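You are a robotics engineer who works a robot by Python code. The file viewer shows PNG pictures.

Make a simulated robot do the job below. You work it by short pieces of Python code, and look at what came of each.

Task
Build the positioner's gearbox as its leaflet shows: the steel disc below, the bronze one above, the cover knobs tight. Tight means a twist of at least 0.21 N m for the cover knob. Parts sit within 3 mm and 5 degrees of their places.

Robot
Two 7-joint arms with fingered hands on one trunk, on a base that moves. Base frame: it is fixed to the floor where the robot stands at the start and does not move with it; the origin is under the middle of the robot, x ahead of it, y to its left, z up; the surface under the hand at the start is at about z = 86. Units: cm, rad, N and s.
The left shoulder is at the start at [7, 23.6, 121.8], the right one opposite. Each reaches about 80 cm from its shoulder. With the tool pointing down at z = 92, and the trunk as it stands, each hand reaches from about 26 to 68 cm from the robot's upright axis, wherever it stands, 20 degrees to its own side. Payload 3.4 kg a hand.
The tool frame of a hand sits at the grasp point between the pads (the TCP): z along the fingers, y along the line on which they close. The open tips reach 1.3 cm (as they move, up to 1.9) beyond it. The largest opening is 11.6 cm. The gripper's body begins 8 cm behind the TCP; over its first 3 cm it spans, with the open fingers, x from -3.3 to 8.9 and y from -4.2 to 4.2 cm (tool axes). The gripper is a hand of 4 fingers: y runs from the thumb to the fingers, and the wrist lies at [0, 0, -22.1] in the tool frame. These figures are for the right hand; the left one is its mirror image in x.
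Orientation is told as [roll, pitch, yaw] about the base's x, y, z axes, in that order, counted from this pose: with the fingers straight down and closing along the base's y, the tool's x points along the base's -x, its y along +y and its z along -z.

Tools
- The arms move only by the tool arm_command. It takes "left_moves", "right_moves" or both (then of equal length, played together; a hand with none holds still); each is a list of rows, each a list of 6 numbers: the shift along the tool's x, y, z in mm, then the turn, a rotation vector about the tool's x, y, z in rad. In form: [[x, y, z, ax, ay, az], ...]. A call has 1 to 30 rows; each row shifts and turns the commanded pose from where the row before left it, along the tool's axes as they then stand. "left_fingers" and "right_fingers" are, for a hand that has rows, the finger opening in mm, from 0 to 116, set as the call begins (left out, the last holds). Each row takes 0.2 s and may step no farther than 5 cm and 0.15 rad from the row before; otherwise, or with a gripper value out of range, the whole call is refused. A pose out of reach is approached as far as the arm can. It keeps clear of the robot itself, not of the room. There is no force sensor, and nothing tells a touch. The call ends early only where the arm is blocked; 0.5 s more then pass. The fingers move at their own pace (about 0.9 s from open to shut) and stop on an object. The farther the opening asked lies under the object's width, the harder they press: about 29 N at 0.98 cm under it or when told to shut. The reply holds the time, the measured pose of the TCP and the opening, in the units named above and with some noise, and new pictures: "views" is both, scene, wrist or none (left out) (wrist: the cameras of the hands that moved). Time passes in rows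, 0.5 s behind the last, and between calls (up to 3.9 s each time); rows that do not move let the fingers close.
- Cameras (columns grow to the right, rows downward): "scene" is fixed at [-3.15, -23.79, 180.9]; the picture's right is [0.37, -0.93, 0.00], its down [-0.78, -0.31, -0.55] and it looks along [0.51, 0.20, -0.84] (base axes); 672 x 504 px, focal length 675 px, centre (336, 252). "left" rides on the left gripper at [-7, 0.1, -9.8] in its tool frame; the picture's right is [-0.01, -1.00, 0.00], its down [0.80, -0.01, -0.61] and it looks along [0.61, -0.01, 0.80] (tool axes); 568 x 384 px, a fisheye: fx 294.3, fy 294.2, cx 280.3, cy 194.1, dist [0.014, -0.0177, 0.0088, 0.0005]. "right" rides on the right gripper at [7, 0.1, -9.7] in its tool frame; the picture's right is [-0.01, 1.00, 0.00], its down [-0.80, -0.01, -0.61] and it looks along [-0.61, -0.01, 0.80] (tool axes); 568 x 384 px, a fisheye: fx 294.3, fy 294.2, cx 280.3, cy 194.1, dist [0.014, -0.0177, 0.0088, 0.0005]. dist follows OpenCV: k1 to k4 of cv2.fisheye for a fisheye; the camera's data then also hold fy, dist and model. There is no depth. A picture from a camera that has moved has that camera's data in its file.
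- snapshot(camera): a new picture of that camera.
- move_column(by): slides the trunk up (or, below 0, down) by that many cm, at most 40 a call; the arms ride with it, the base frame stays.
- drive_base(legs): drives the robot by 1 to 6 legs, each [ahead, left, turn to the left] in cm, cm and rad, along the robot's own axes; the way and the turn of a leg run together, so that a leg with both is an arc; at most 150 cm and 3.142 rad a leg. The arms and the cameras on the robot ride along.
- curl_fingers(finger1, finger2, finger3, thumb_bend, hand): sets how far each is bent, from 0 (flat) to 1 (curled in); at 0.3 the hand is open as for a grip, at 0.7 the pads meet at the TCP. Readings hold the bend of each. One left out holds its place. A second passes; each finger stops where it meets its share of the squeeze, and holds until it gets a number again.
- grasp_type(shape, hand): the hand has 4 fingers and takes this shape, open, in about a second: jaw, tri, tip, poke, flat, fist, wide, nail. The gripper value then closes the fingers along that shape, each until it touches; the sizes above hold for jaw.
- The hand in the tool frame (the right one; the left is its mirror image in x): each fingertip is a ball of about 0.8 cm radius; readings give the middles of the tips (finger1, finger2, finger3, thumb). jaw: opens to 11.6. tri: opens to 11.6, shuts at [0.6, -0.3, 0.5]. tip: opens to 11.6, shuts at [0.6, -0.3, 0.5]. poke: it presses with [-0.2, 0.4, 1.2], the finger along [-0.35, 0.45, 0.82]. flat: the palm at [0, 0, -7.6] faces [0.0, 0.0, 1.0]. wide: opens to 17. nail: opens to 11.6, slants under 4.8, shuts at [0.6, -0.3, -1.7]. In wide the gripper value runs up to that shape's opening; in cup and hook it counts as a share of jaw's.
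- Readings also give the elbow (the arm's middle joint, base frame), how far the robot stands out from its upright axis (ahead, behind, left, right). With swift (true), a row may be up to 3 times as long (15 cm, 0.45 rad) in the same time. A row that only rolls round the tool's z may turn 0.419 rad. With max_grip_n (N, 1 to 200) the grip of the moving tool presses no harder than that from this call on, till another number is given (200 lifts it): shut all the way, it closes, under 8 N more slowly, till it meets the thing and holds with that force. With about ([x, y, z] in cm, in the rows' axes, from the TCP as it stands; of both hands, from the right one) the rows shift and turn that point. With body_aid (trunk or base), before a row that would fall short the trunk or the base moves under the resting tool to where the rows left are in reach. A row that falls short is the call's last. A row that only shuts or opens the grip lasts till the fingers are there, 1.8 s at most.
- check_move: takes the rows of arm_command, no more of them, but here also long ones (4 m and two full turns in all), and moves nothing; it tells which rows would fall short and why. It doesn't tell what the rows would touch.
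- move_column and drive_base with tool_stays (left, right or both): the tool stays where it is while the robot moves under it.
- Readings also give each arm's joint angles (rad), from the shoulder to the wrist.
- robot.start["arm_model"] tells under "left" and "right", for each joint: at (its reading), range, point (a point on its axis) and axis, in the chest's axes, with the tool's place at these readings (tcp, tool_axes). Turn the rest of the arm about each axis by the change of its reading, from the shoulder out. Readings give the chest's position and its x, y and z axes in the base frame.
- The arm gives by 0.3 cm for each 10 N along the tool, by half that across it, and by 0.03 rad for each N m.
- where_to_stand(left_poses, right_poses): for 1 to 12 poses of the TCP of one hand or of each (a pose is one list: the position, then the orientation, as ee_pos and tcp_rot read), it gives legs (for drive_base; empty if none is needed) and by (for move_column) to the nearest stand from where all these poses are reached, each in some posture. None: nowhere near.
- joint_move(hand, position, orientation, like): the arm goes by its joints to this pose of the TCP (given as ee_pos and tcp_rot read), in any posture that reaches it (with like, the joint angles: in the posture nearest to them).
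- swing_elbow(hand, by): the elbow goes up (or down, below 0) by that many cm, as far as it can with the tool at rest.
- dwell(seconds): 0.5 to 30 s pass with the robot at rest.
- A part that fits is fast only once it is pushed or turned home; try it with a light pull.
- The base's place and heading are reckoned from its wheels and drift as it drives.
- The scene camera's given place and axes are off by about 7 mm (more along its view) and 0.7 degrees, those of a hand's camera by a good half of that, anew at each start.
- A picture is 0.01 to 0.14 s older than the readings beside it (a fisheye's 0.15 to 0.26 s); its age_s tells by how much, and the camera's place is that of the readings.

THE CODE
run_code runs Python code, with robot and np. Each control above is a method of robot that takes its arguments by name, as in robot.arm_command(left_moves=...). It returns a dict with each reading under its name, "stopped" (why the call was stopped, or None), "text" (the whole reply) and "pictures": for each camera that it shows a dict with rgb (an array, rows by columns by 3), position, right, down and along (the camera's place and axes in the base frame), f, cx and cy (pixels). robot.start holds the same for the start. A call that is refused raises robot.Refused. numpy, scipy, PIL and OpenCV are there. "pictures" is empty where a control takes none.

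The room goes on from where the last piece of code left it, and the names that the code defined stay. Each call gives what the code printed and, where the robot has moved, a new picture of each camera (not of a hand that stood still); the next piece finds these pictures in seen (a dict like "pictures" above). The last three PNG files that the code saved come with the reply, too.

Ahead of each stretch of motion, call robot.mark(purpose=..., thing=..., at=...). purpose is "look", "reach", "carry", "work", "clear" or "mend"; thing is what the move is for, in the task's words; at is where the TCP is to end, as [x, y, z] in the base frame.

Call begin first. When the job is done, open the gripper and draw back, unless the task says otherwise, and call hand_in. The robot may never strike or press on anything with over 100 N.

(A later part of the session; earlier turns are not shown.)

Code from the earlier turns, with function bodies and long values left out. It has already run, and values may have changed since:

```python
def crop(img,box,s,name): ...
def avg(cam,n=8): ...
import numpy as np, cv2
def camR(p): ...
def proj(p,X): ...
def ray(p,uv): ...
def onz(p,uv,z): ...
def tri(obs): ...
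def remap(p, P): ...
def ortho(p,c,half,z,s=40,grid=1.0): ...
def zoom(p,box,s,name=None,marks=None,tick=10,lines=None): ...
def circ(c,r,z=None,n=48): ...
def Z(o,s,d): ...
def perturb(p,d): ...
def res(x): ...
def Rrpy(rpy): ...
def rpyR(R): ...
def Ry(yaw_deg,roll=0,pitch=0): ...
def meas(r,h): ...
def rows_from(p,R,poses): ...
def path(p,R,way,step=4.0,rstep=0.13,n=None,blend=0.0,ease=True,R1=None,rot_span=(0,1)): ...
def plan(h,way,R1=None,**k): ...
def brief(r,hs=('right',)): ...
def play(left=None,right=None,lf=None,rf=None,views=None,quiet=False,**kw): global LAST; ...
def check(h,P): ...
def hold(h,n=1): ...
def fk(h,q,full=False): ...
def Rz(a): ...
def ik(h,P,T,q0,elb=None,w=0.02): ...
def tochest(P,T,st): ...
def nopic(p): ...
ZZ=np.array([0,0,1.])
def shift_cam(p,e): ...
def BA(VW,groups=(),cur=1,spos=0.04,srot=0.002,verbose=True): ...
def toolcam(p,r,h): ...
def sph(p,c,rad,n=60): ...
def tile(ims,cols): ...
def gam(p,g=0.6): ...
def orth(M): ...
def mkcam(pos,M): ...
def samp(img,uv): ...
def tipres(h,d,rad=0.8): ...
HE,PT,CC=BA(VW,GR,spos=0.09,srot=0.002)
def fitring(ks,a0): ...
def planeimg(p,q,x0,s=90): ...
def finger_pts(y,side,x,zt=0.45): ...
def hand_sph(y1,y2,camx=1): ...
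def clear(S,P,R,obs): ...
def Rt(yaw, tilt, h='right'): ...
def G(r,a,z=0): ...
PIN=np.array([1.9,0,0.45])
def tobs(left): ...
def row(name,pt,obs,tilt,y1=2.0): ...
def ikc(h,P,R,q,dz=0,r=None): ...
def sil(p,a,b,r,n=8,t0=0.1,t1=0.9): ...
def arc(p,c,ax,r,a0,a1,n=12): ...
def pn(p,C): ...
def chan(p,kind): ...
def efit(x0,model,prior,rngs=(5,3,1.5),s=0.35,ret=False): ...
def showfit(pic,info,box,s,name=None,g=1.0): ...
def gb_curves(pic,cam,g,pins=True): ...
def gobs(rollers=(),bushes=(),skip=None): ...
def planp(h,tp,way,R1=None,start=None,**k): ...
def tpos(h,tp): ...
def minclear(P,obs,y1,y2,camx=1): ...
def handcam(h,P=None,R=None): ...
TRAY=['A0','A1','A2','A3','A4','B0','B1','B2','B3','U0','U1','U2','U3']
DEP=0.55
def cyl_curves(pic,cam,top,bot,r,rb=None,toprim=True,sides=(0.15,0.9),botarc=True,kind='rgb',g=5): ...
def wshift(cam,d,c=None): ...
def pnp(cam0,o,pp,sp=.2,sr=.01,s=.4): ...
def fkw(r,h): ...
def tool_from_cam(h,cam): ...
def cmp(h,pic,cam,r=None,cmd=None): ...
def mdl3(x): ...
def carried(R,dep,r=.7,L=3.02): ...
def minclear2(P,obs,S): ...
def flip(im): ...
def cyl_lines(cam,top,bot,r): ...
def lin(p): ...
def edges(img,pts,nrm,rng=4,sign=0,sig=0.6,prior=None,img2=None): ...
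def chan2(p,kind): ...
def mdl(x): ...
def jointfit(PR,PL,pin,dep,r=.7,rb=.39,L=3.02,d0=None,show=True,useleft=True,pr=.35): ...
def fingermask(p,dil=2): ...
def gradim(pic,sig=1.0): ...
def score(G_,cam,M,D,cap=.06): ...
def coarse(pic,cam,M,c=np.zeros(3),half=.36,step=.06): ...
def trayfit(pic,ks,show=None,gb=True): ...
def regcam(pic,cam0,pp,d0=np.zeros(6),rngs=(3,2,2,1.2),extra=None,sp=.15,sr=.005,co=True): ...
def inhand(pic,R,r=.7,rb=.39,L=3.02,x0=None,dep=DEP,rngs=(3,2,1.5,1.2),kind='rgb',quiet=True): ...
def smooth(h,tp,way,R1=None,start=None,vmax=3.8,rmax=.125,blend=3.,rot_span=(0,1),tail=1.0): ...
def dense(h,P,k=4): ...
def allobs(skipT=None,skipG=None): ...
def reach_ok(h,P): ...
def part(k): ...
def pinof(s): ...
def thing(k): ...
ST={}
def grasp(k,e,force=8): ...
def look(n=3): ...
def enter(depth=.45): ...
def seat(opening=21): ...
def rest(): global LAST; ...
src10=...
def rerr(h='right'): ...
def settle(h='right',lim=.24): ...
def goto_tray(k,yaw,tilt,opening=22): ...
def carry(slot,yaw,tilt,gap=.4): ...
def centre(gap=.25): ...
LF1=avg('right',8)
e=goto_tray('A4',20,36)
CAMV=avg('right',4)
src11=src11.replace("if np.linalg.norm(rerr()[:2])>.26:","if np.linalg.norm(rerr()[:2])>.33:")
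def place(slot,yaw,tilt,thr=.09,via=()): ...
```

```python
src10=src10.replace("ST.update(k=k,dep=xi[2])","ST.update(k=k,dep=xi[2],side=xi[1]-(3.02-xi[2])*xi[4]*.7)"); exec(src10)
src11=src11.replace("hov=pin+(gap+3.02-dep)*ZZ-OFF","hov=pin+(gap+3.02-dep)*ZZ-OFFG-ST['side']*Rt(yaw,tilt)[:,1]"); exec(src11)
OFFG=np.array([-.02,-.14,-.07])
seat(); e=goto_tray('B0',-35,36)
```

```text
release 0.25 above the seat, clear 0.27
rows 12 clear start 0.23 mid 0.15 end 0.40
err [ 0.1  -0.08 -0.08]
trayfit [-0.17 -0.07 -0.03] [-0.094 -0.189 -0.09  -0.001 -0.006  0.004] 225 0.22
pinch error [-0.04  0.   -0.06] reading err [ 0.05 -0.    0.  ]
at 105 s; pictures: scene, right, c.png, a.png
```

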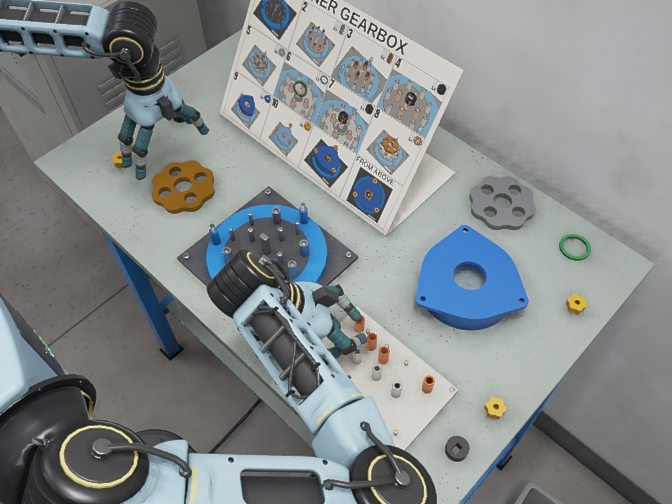

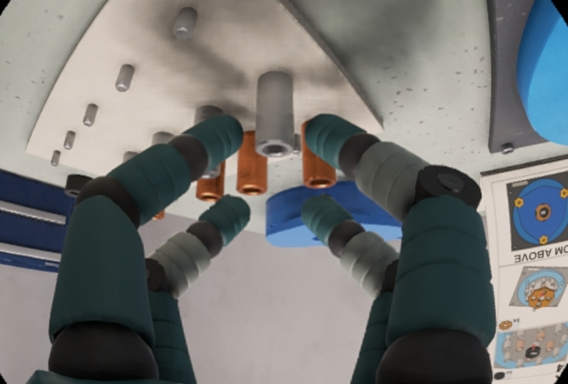

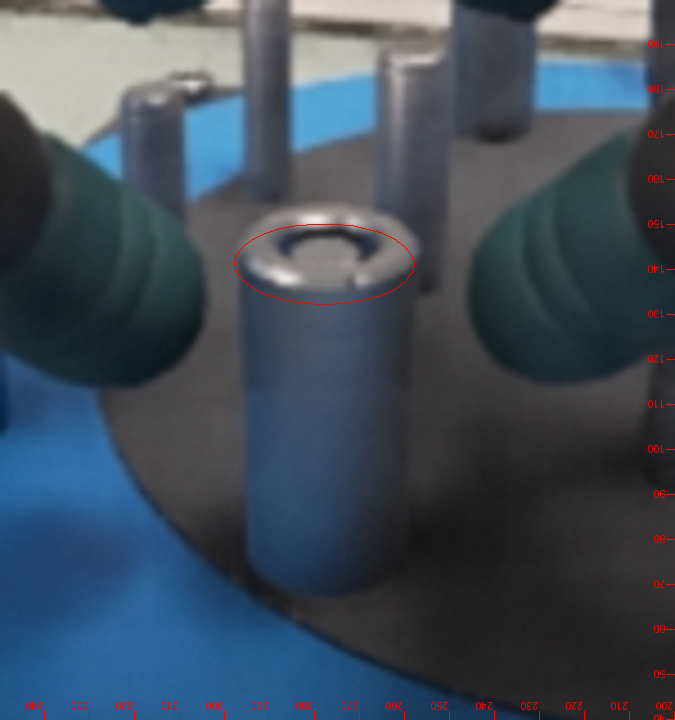

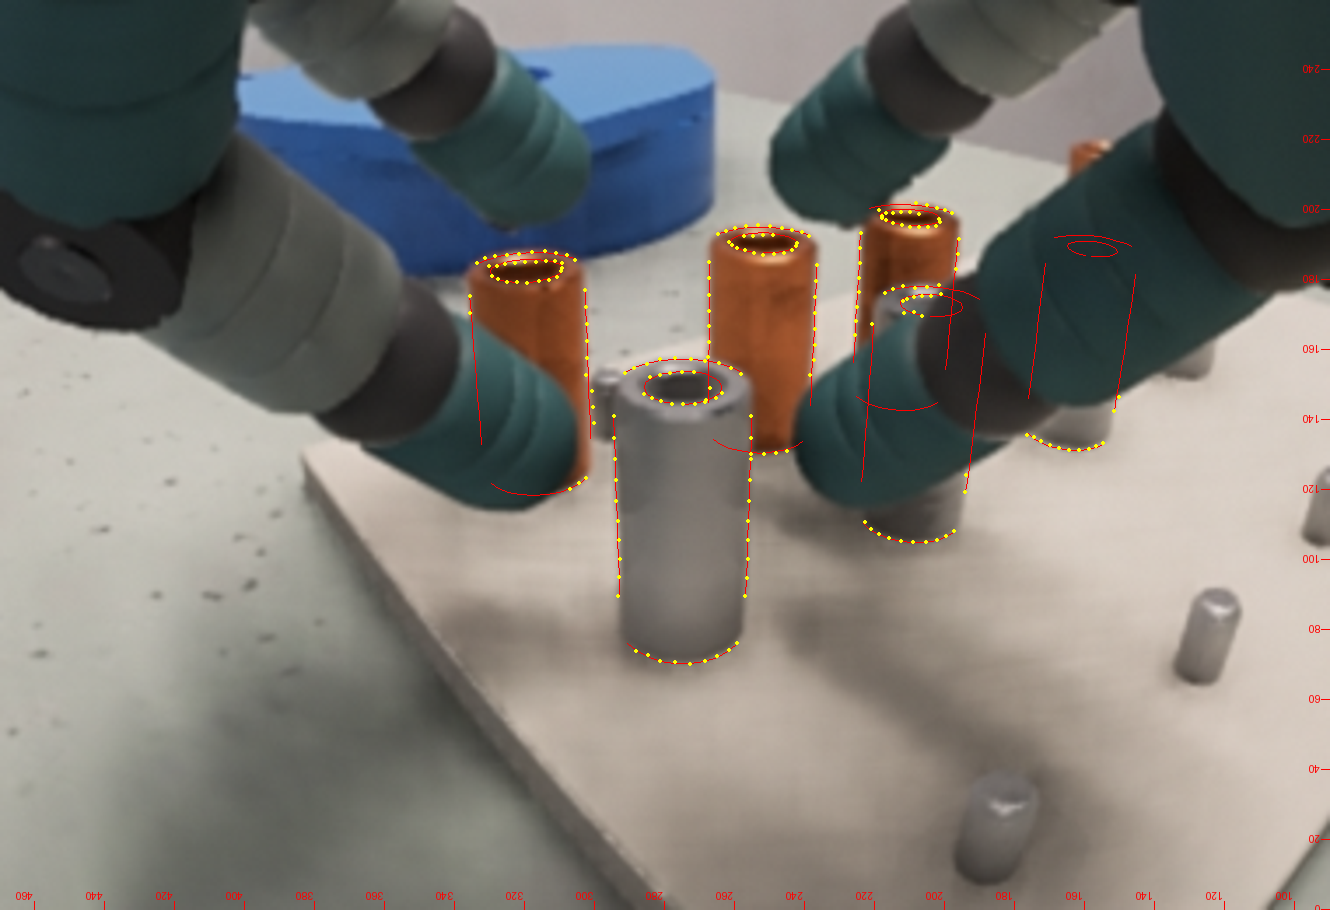

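```python
src11=src11.replace("for zt in(94.9,95.5,96.1,96.7):","for zt in(95.6,96.2,96.8):").replace("if min(c[12:])>.7: break","if min(c[12:])>.9: break").replace("zt=max(94.3,p0[2]+1)","zt=max(95.2,p0[2]+1)").replace("[[*g[:2],93.3],g+1.5*ZZ]","[[*g[:2],94.3],g+1.5*ZZ]"); exec(src11)
grasp('B0',e); ok=place(('P',0),-25,36)
```

```text
grip 1.0 [[1.9, 1.32, 0.33], [-1.95, 0.59, 0.2], [-1.94, -0.6, 0.16], [1.91, -1.16, 0.42]]
inhand fwd,side,dep [0.005 0.042 0.628] lean [0.1 1.3] sd [0.034 0.006 0.018 0.009 0.004] 53 0.18
rows 12 zt 95.6 clear start 1.01 rest 1.12
reading err [ 0.    0.02 -0.02]
cam [-0.07  -0.03  -0.096 -0.013 -0.005 -0.006] inhand [0.05 0.08 0.61] [0.  0.6] n 157 0.19
bottom-pin [0.035 0.069 0.355] fwd -0.028 side 0.073 top-pin fwd -0.067 side 0.122
cam [-0.038 -0.085 -0.049 -0.013 -0.003 -0.009] inhand [0.05 0.08 0.61] [1.4 0.4] n 153 0.18
bottom-pin [-0.011 -0.002 -0.402] fwd -0.005 side -0.010 top-pin fwd 0.033 side 0.031
entered True
at 112 s; pictures: scene, right, b.png, a.png
```

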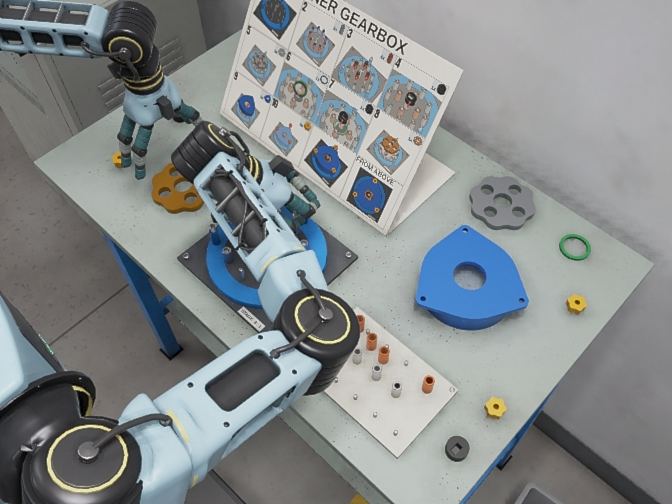

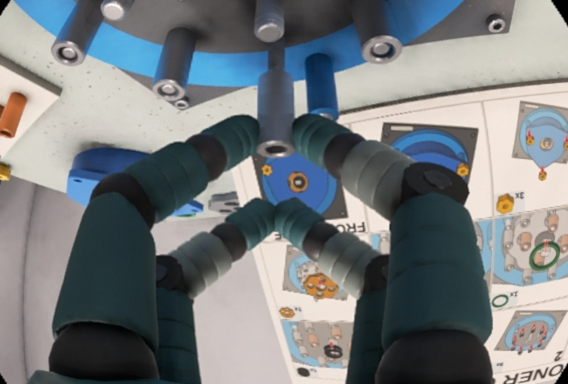

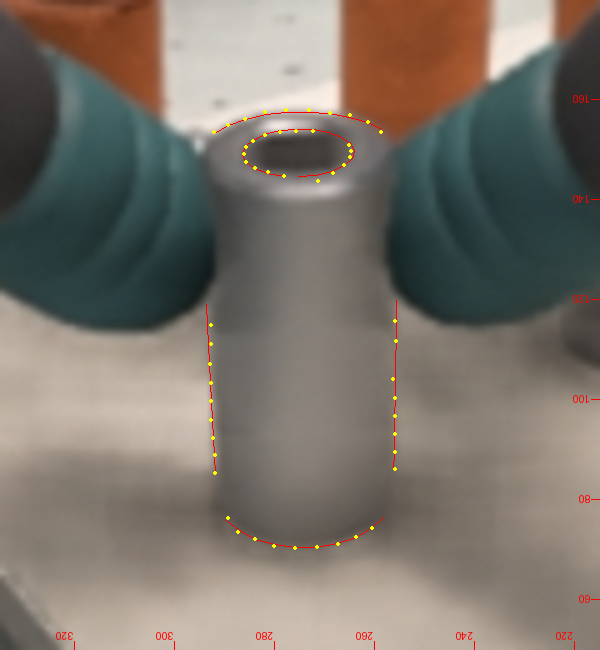

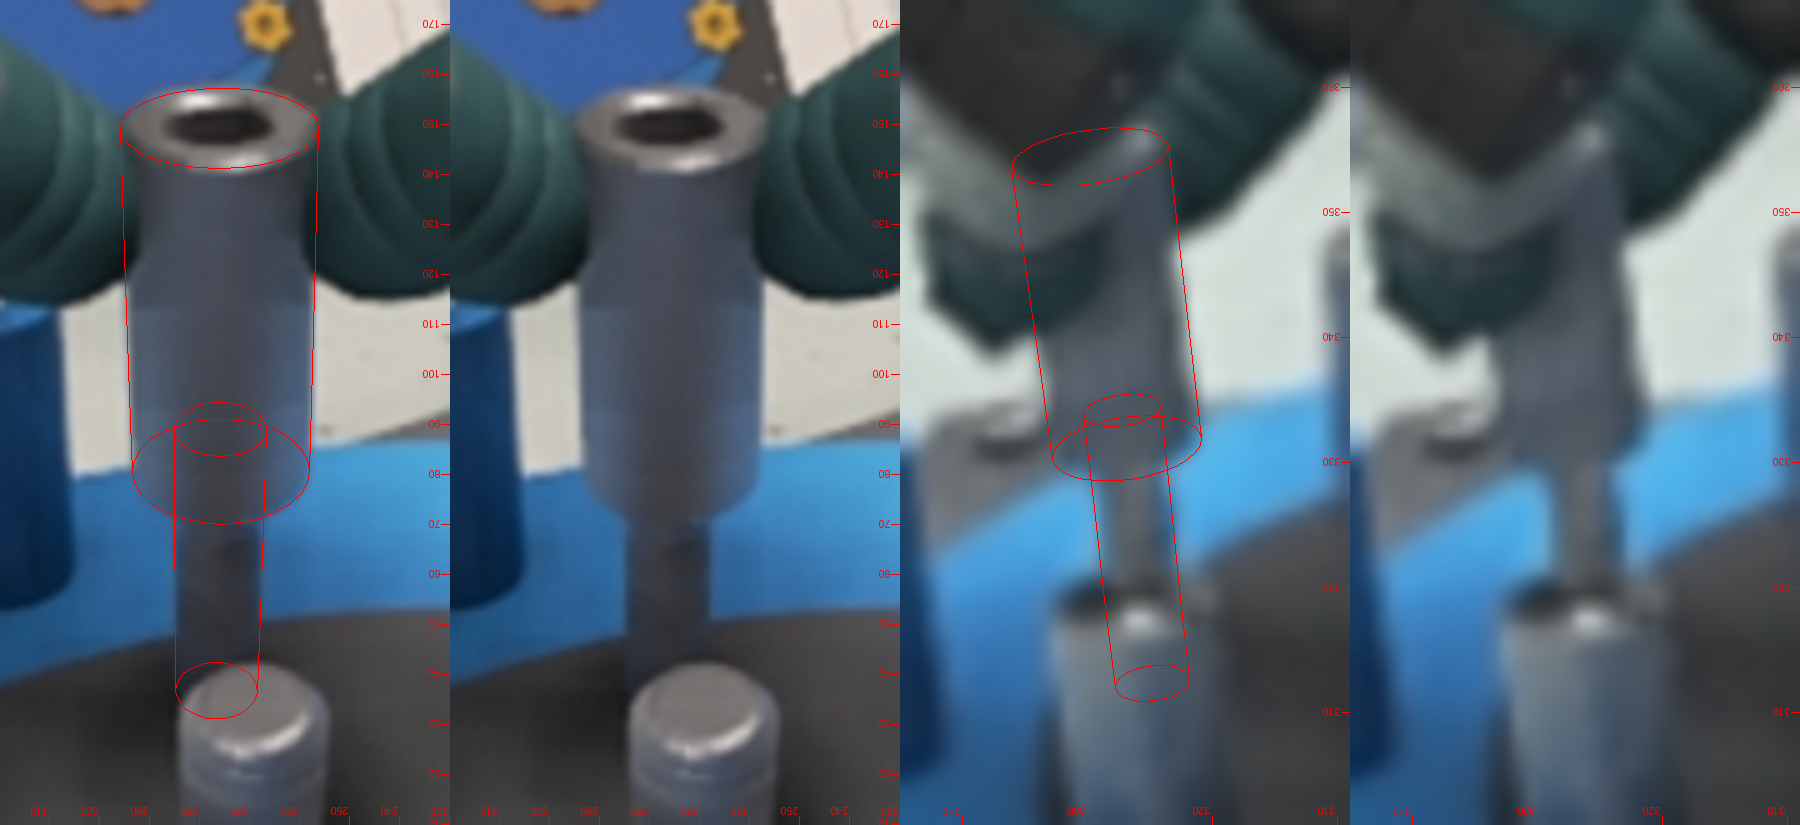

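```python
LF2=avg('right',8); LF2c=handcam('right')
flip(zoom(LF2,(250,140,400,384),5)).save('b.png')
seat(); e=goto_tray('B1',-35,36)
```

```text
release 0.65 above the seat, clear 0.16
rows 11 clear start 0.28 mid 0.71 end 0.40
err [-0.05 -0.03 -0.07]
trayfit [-0.17 -0.19 -0.09] [-0.138 -0.186 -0.126  0.002 -0.006  0.002] 200 0.29
pinch error [-0.09  0.   -0.1 ] reading err [-0.02  0.09 -0.15]
at 119 s; pictures: scene, right, b.png, c.png, a.png
```

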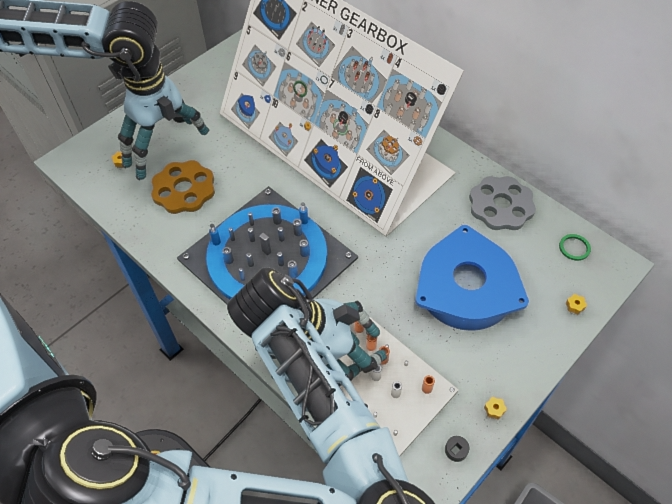

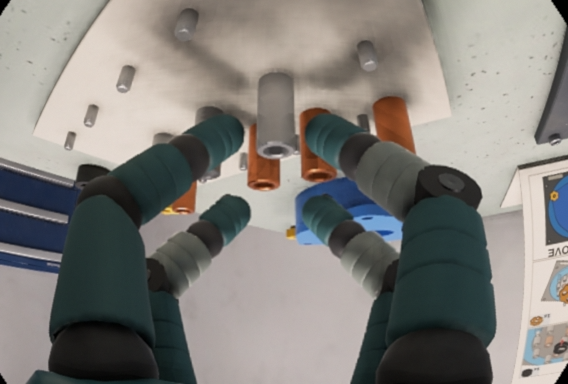

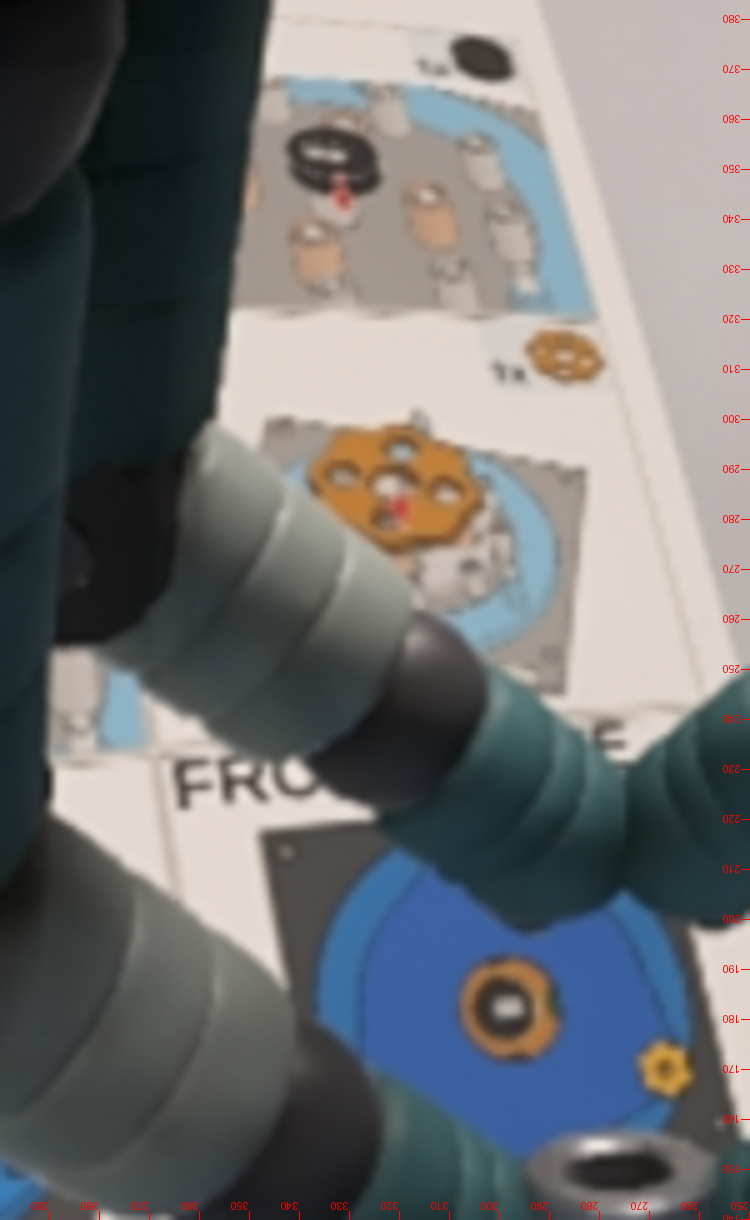

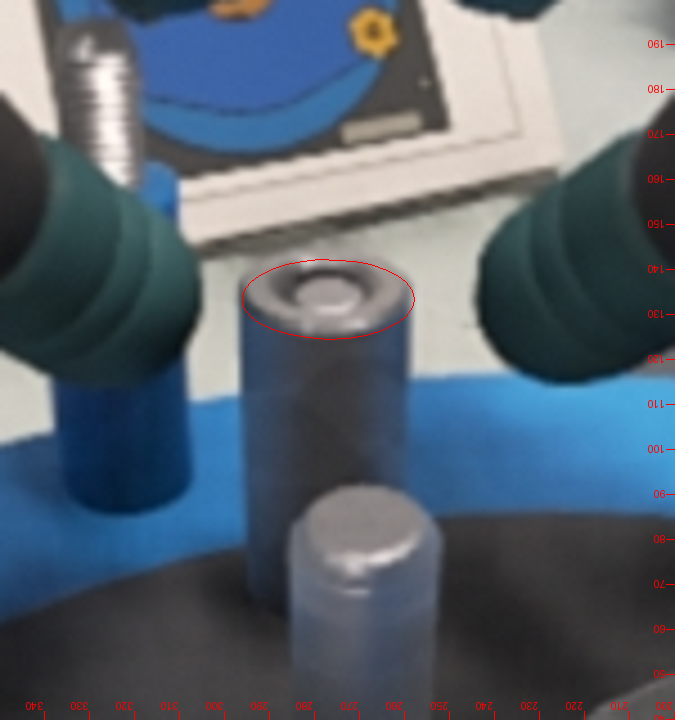

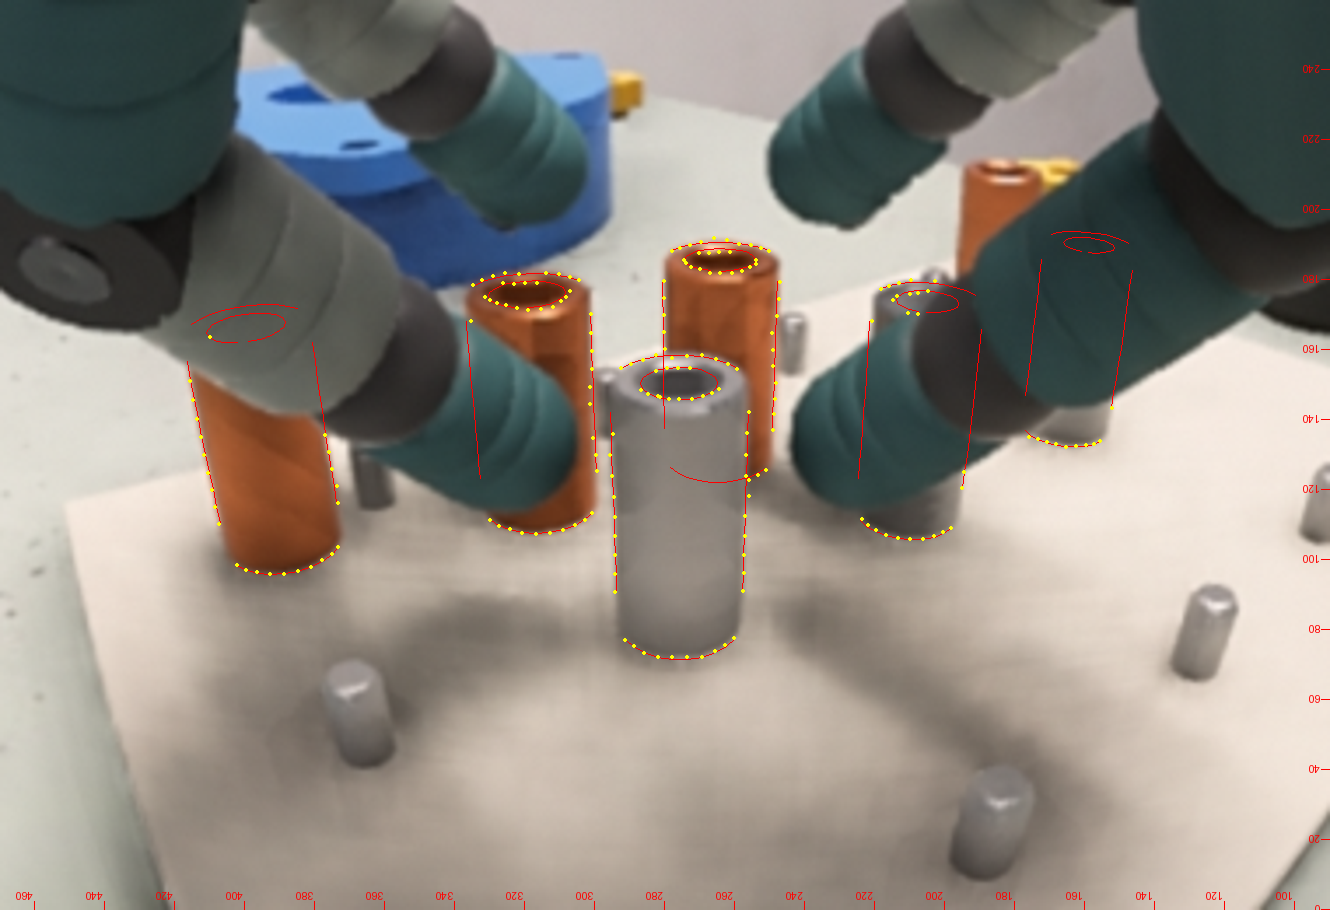

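```python
grasp('B1',e); ok=place(('P',3),-10,36)
```

```text
grip 0.96 [[1.92, 1.39, 0.39], [-1.88, 0.67, 0.17], [-1.88, -0.63, 0.19], [1.87, -1.08, 0.46]]
inhand fwd,side,dep [-0.047  0.124  0.678] lean [-0.2  1.6] sd [0.029 0.005 0.016 0.007 0.004] 54 0.15
rows 14 zt 96.2 clear start 0.98 rest 1.09
reading err [-0.08  0.   -0.2 ]
cam [-0.063 -0.026 -0.159 -0.002 -0.002  0.005] inhand [-0.15  0.15  0.77] [-2.6  1.2] n 177 0.18
bottom-pin [-0.063  0.158  0.402] fwd -0.138 side 0.099 top-pin fwd -0.283 side 0.162
reading err [ 0.02  0.11 -0.1 ]
cam [-0.072 -0.007 -0.139 -0.001 -0.001  0.006] inhand [-0.05  0.05  0.69] [-1.7 -1. ] n 167 0.18
bottom-pin [ 0.04  -0.029  0.193] fwd 0.049 side -0.003 top-pin fwd -0.046 side -0.055
cam [-0.099  0.006 -0.091 -0.002 -0.003  0.006] inhand [-0.04  0.05  0.69] [-1.9 -1.1] n 172 0.19
bottom-pin [-0.008  0.003 -0.406] fwd -0.009 side -0.002 top-pin fwd -0.120 side -0.060
entered True
at 128 s; pictures: scene, right, b.png, a.png
```

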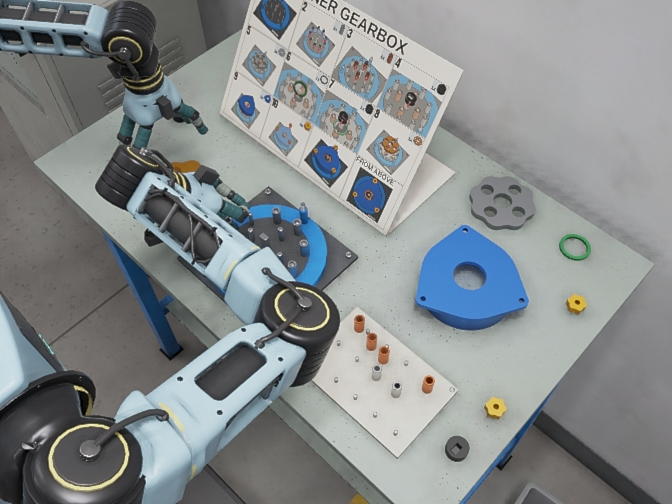

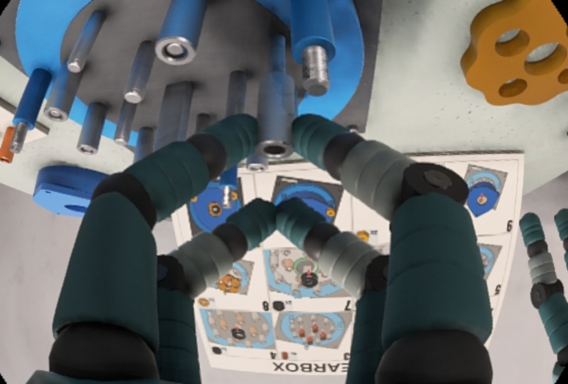

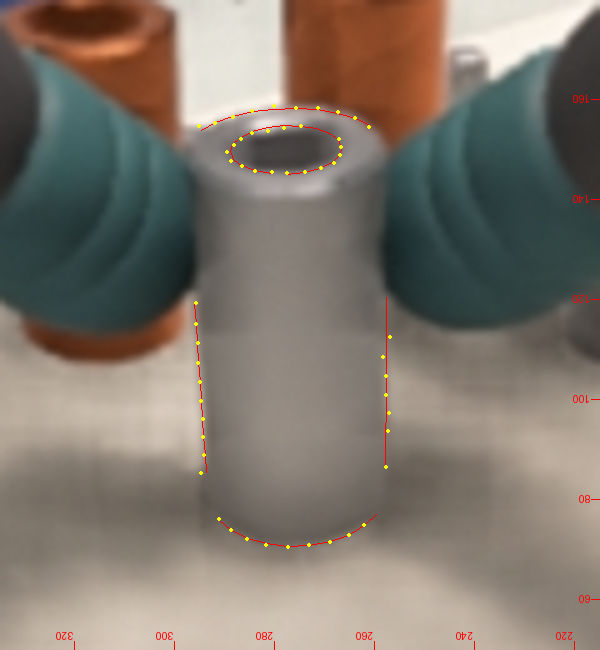

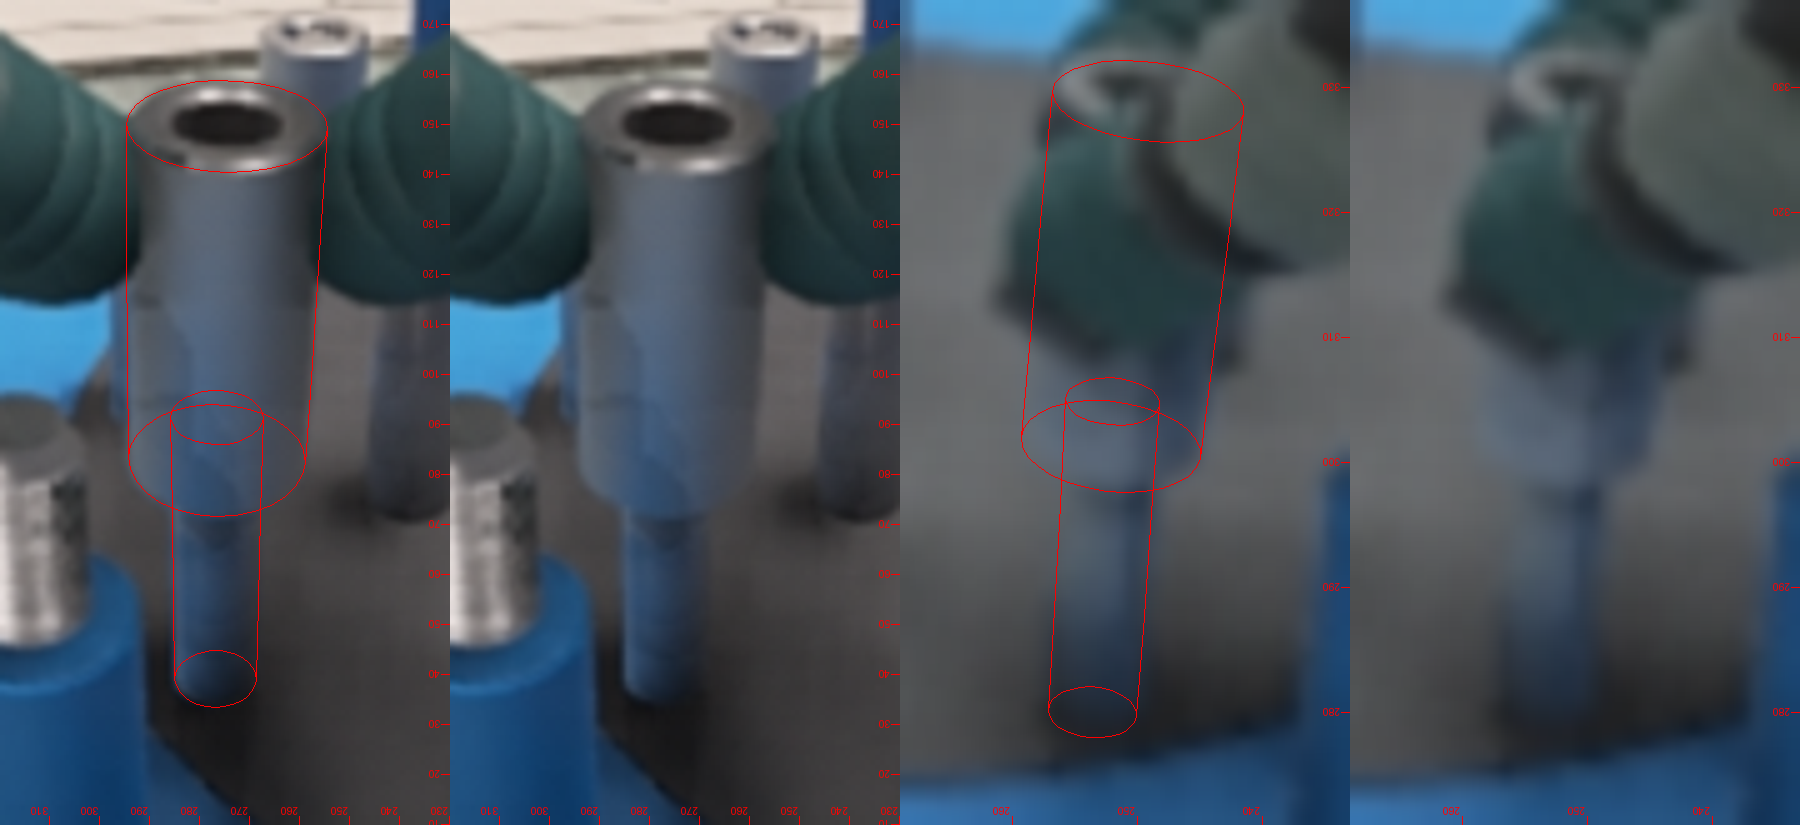

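```python
seat(); e=goto_tray('B2',58,36)
```

```text
release 0.25 above the seat, clear 0.29
rows 15 clear start 0.22 mid 0.71 end 0.40
err [-0.04 -0.32  0.06]
trayfit [-0.05 -0.49 -0.03] [-0.087 -0.496 -0.03  -0.007 -0.01  -0.004] 313 0.27
pinch error [-0.04 -0.31 -0.  ] reading err [ 0.03 -0.33 -0.07]
at 135 s; pictures: scene, right, c.png, a.png
```

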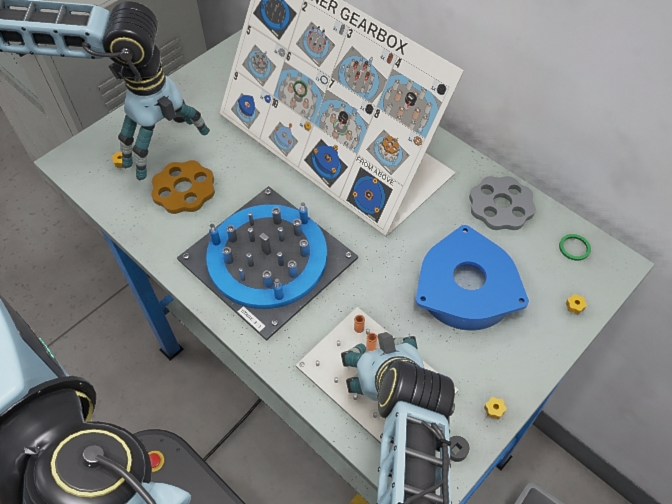

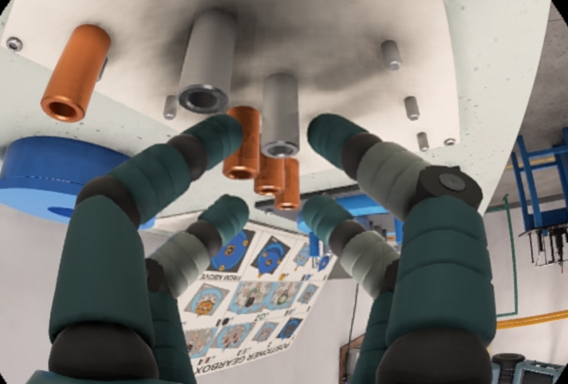

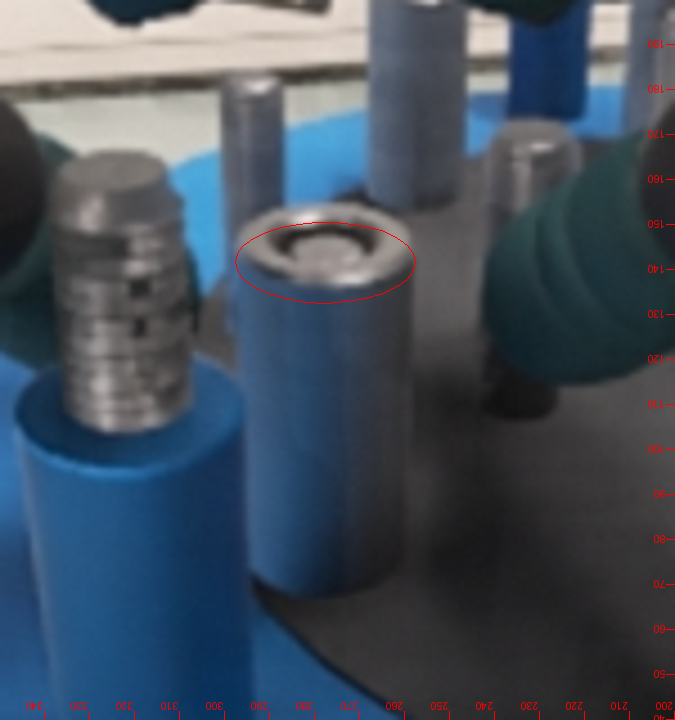

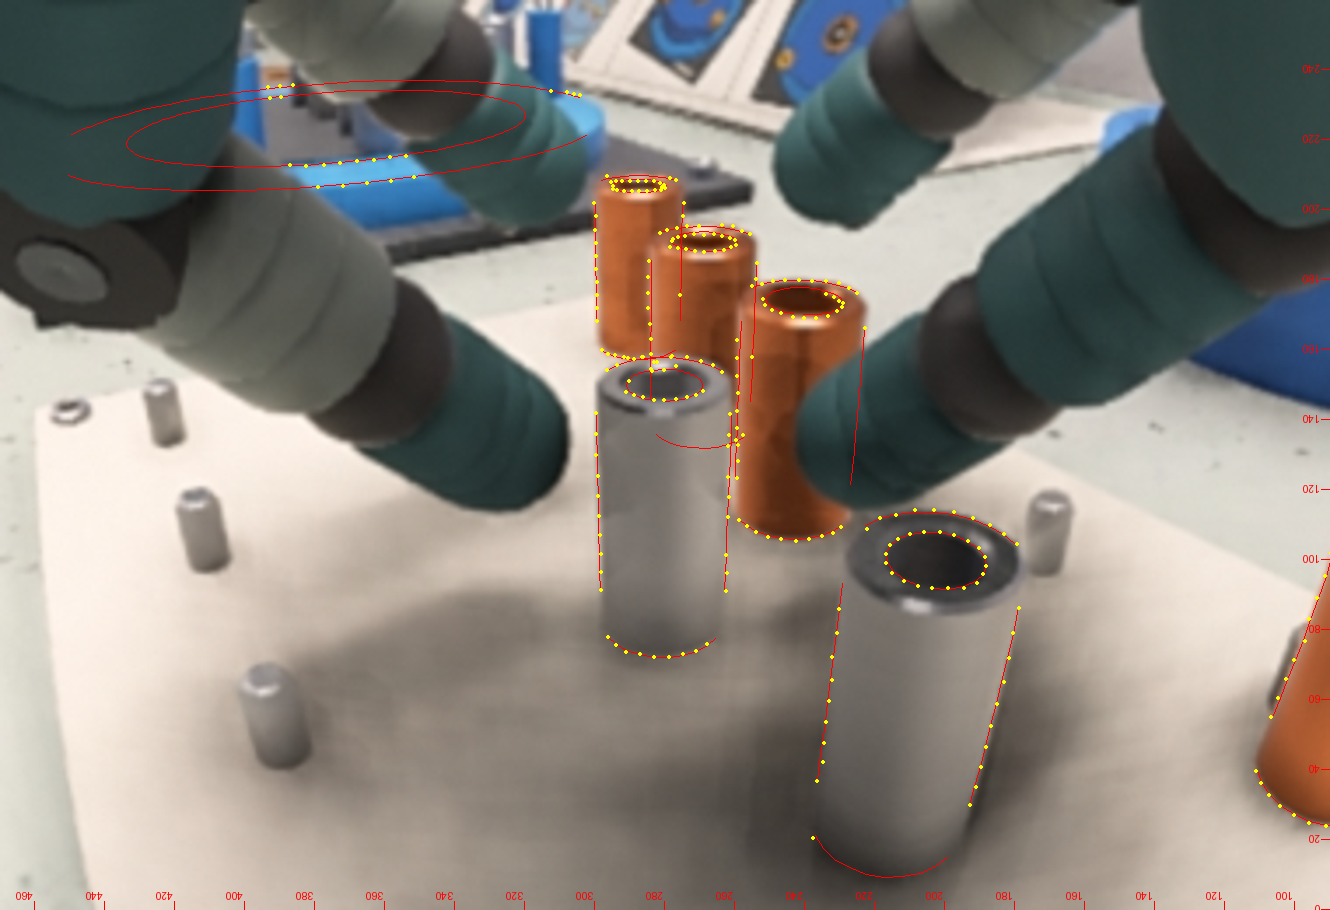

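```python
def remeasure(k):
    for i in range(2):
        if np.linalg.norm(rerr()[:2])>.22: play(right=hold('right',1),quiet=True); rest(); print('reading err',rerr().round(2))
    pic=avg('right',2); x,info,cam=trayfit(pic,TRAY); e=tpos('right',PIN)+x[:3]-(PT[k]-DEP*ZZ); print('pinch error',e.round(2)); return e
e=remeasure('B2')
if np.hypot(*e[:2])<.2:
    grasp('B2',e); ok=place(('P',2),30,36)
```

```text
reading err [ 0.02 -0.32 -0.04]
reading err [ 0.02 -0.32 -0.04]
trayfit [ 0.01 -0.43 -0.09] [-0.118 -0.468 -0.069 -0.007 -0.011 -0.005] 316 0.34
pinch error [-0.07 -0.28 -0.04]
at 137 s; pictures: scene
```

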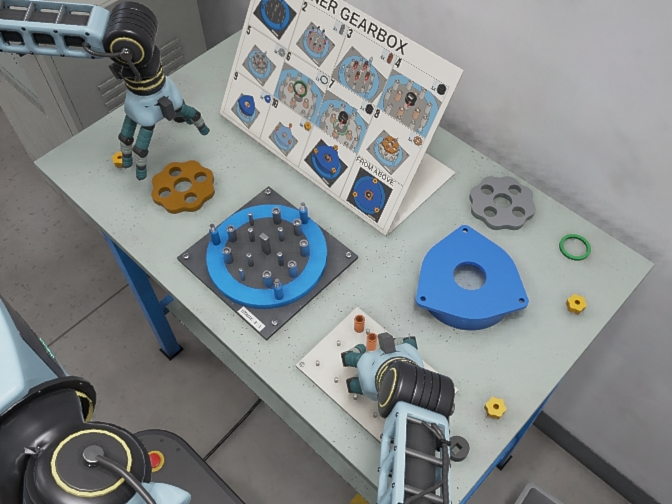

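```python
def nudge(k,e):
    P=planp('right',PIN,[tpos('right',PIN)-[e[0],e[1],0]],n=1); play(right=P+[P[-1]],quiet=True); rest(); print('reading err',rerr().round(2))
    pic=avg('right',2); x,info,cam=trayfit(pic,TRAY); e=tpos('right',PIN)+x[:3]-(PT[k]-DEP*ZZ); print('pinch error',e.round(2)); return e
e=nudge('B2',e)
if np.hypot(*e[:2])<.3:
    grasp('B2',e); ok=place(('P',2),30,36)
```

```text
reading err [0.09 0.02 0.02]
trayfit [-0.11 -0.13 -0.09] [-0.108 -0.124 -0.095 -0.007 -0.01  -0.004] 313 0.29
pinch error [ 0.01  0.34 -0.07]
at 139 s; pictures: scene, right
```

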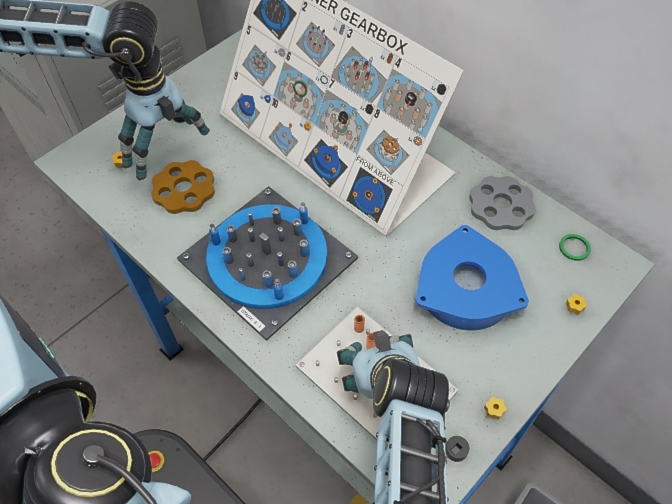

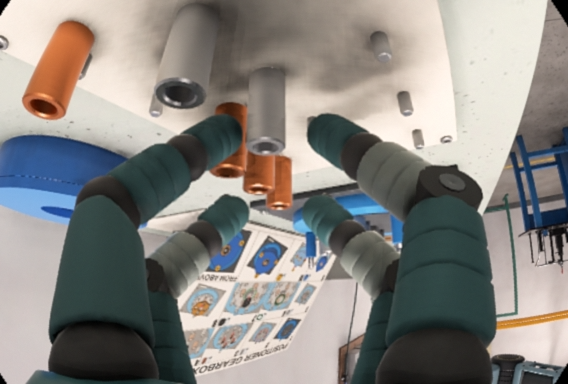

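```python
src11+=r'''
def pending(h='right'):
    d=rerr(h)-[.05,0,0]; d[2]=0
    return d if np.linalg.norm(d)>.22 else np.zeros(3)
def centre(gap=.25):
    e=ST['bot']-ST['pin']-pending(); p0=tpos('right',PIN)
    P=planp('right',PIN,[p0-[e[0],e[1],e[2]-gap]],n=1); play(right=P+[P[-1]],quiet=True); rest(); print('reading err',rerr().round(2)); return look()
def settle(h='right'): rest()
'''
src11=src11.replace("    if np.linalg.norm(rerr()[:2])>.33: play(right=hold('right',1),quiet=True); print('err',rerr().round(2))\n","")
exec(src11)
def place(slot,yaw,tilt,thr=.09,via=()):
    e=carry(slot,yaw,tilt,via=via); n=0
    while (np.hypot(*e[:2])>thr or pending().any()) and n<2 and np.hypot(*e[:2])<.7: e=centre(); n+=1
    return np.hypot(*e[:2])<=thr and not pending().any() and enter()
grasp('B2',e); ok=place(('P',2),30,36)
```

```text
grip 0.98 [[1.86, 1.31, 0.35], [-1.87, 0.61, 0.24], [-1.8, -0.62, 0.18], [1.87, -1.1, 0.42]]
inhand fwd,side,dep [-0.016  0.081  0.511] lean [ 5.8 -0.2] sd [0.046 0.007 0.025 0.011 0.005] 48 0.36
rows 15 zt 96.8 clear start 0.80 rest 1.42
reading err [-0.06  0.24  0.03]
cam [-0.24   0.223  0.039  0.004 -0.016 -0.005] inhand [-0.06  0.12  0.65] [-0.8  1. ] n 121 0.12
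bottom-pin [-0.203  0.361  0.647] fwd -0.156 side 0.384 top-pin fwd -0.248 side 0.429
reading err [ 0.01  0.22 -0.01]
cam [-0.2    0.179 -0.041  0.002 -0.015 -0.003] inhand [-0.02  0.12  0.63] [-0.6  0.7] n 128 0.15
bottom-pin [-0.044  0.206  0.154] fwd -0.018 side 0.210 top-pin fwd -0.095 side 0.248
reading err [ 0.03  0.09 -0.05]
cam [-0.313 -0.161  0.072  0.009 -0.018 -0.001] inhand [-0.06  0.06  0.64] [-0.8 -1.6] n 128 0.18
bottom-pin [-0.19  -0.069  0.37 ] fwd -0.197 side -0.045 top-pin fwd -0.296 side -0.150
at 148 s; pictures: scene, right, b.png, a.png
```

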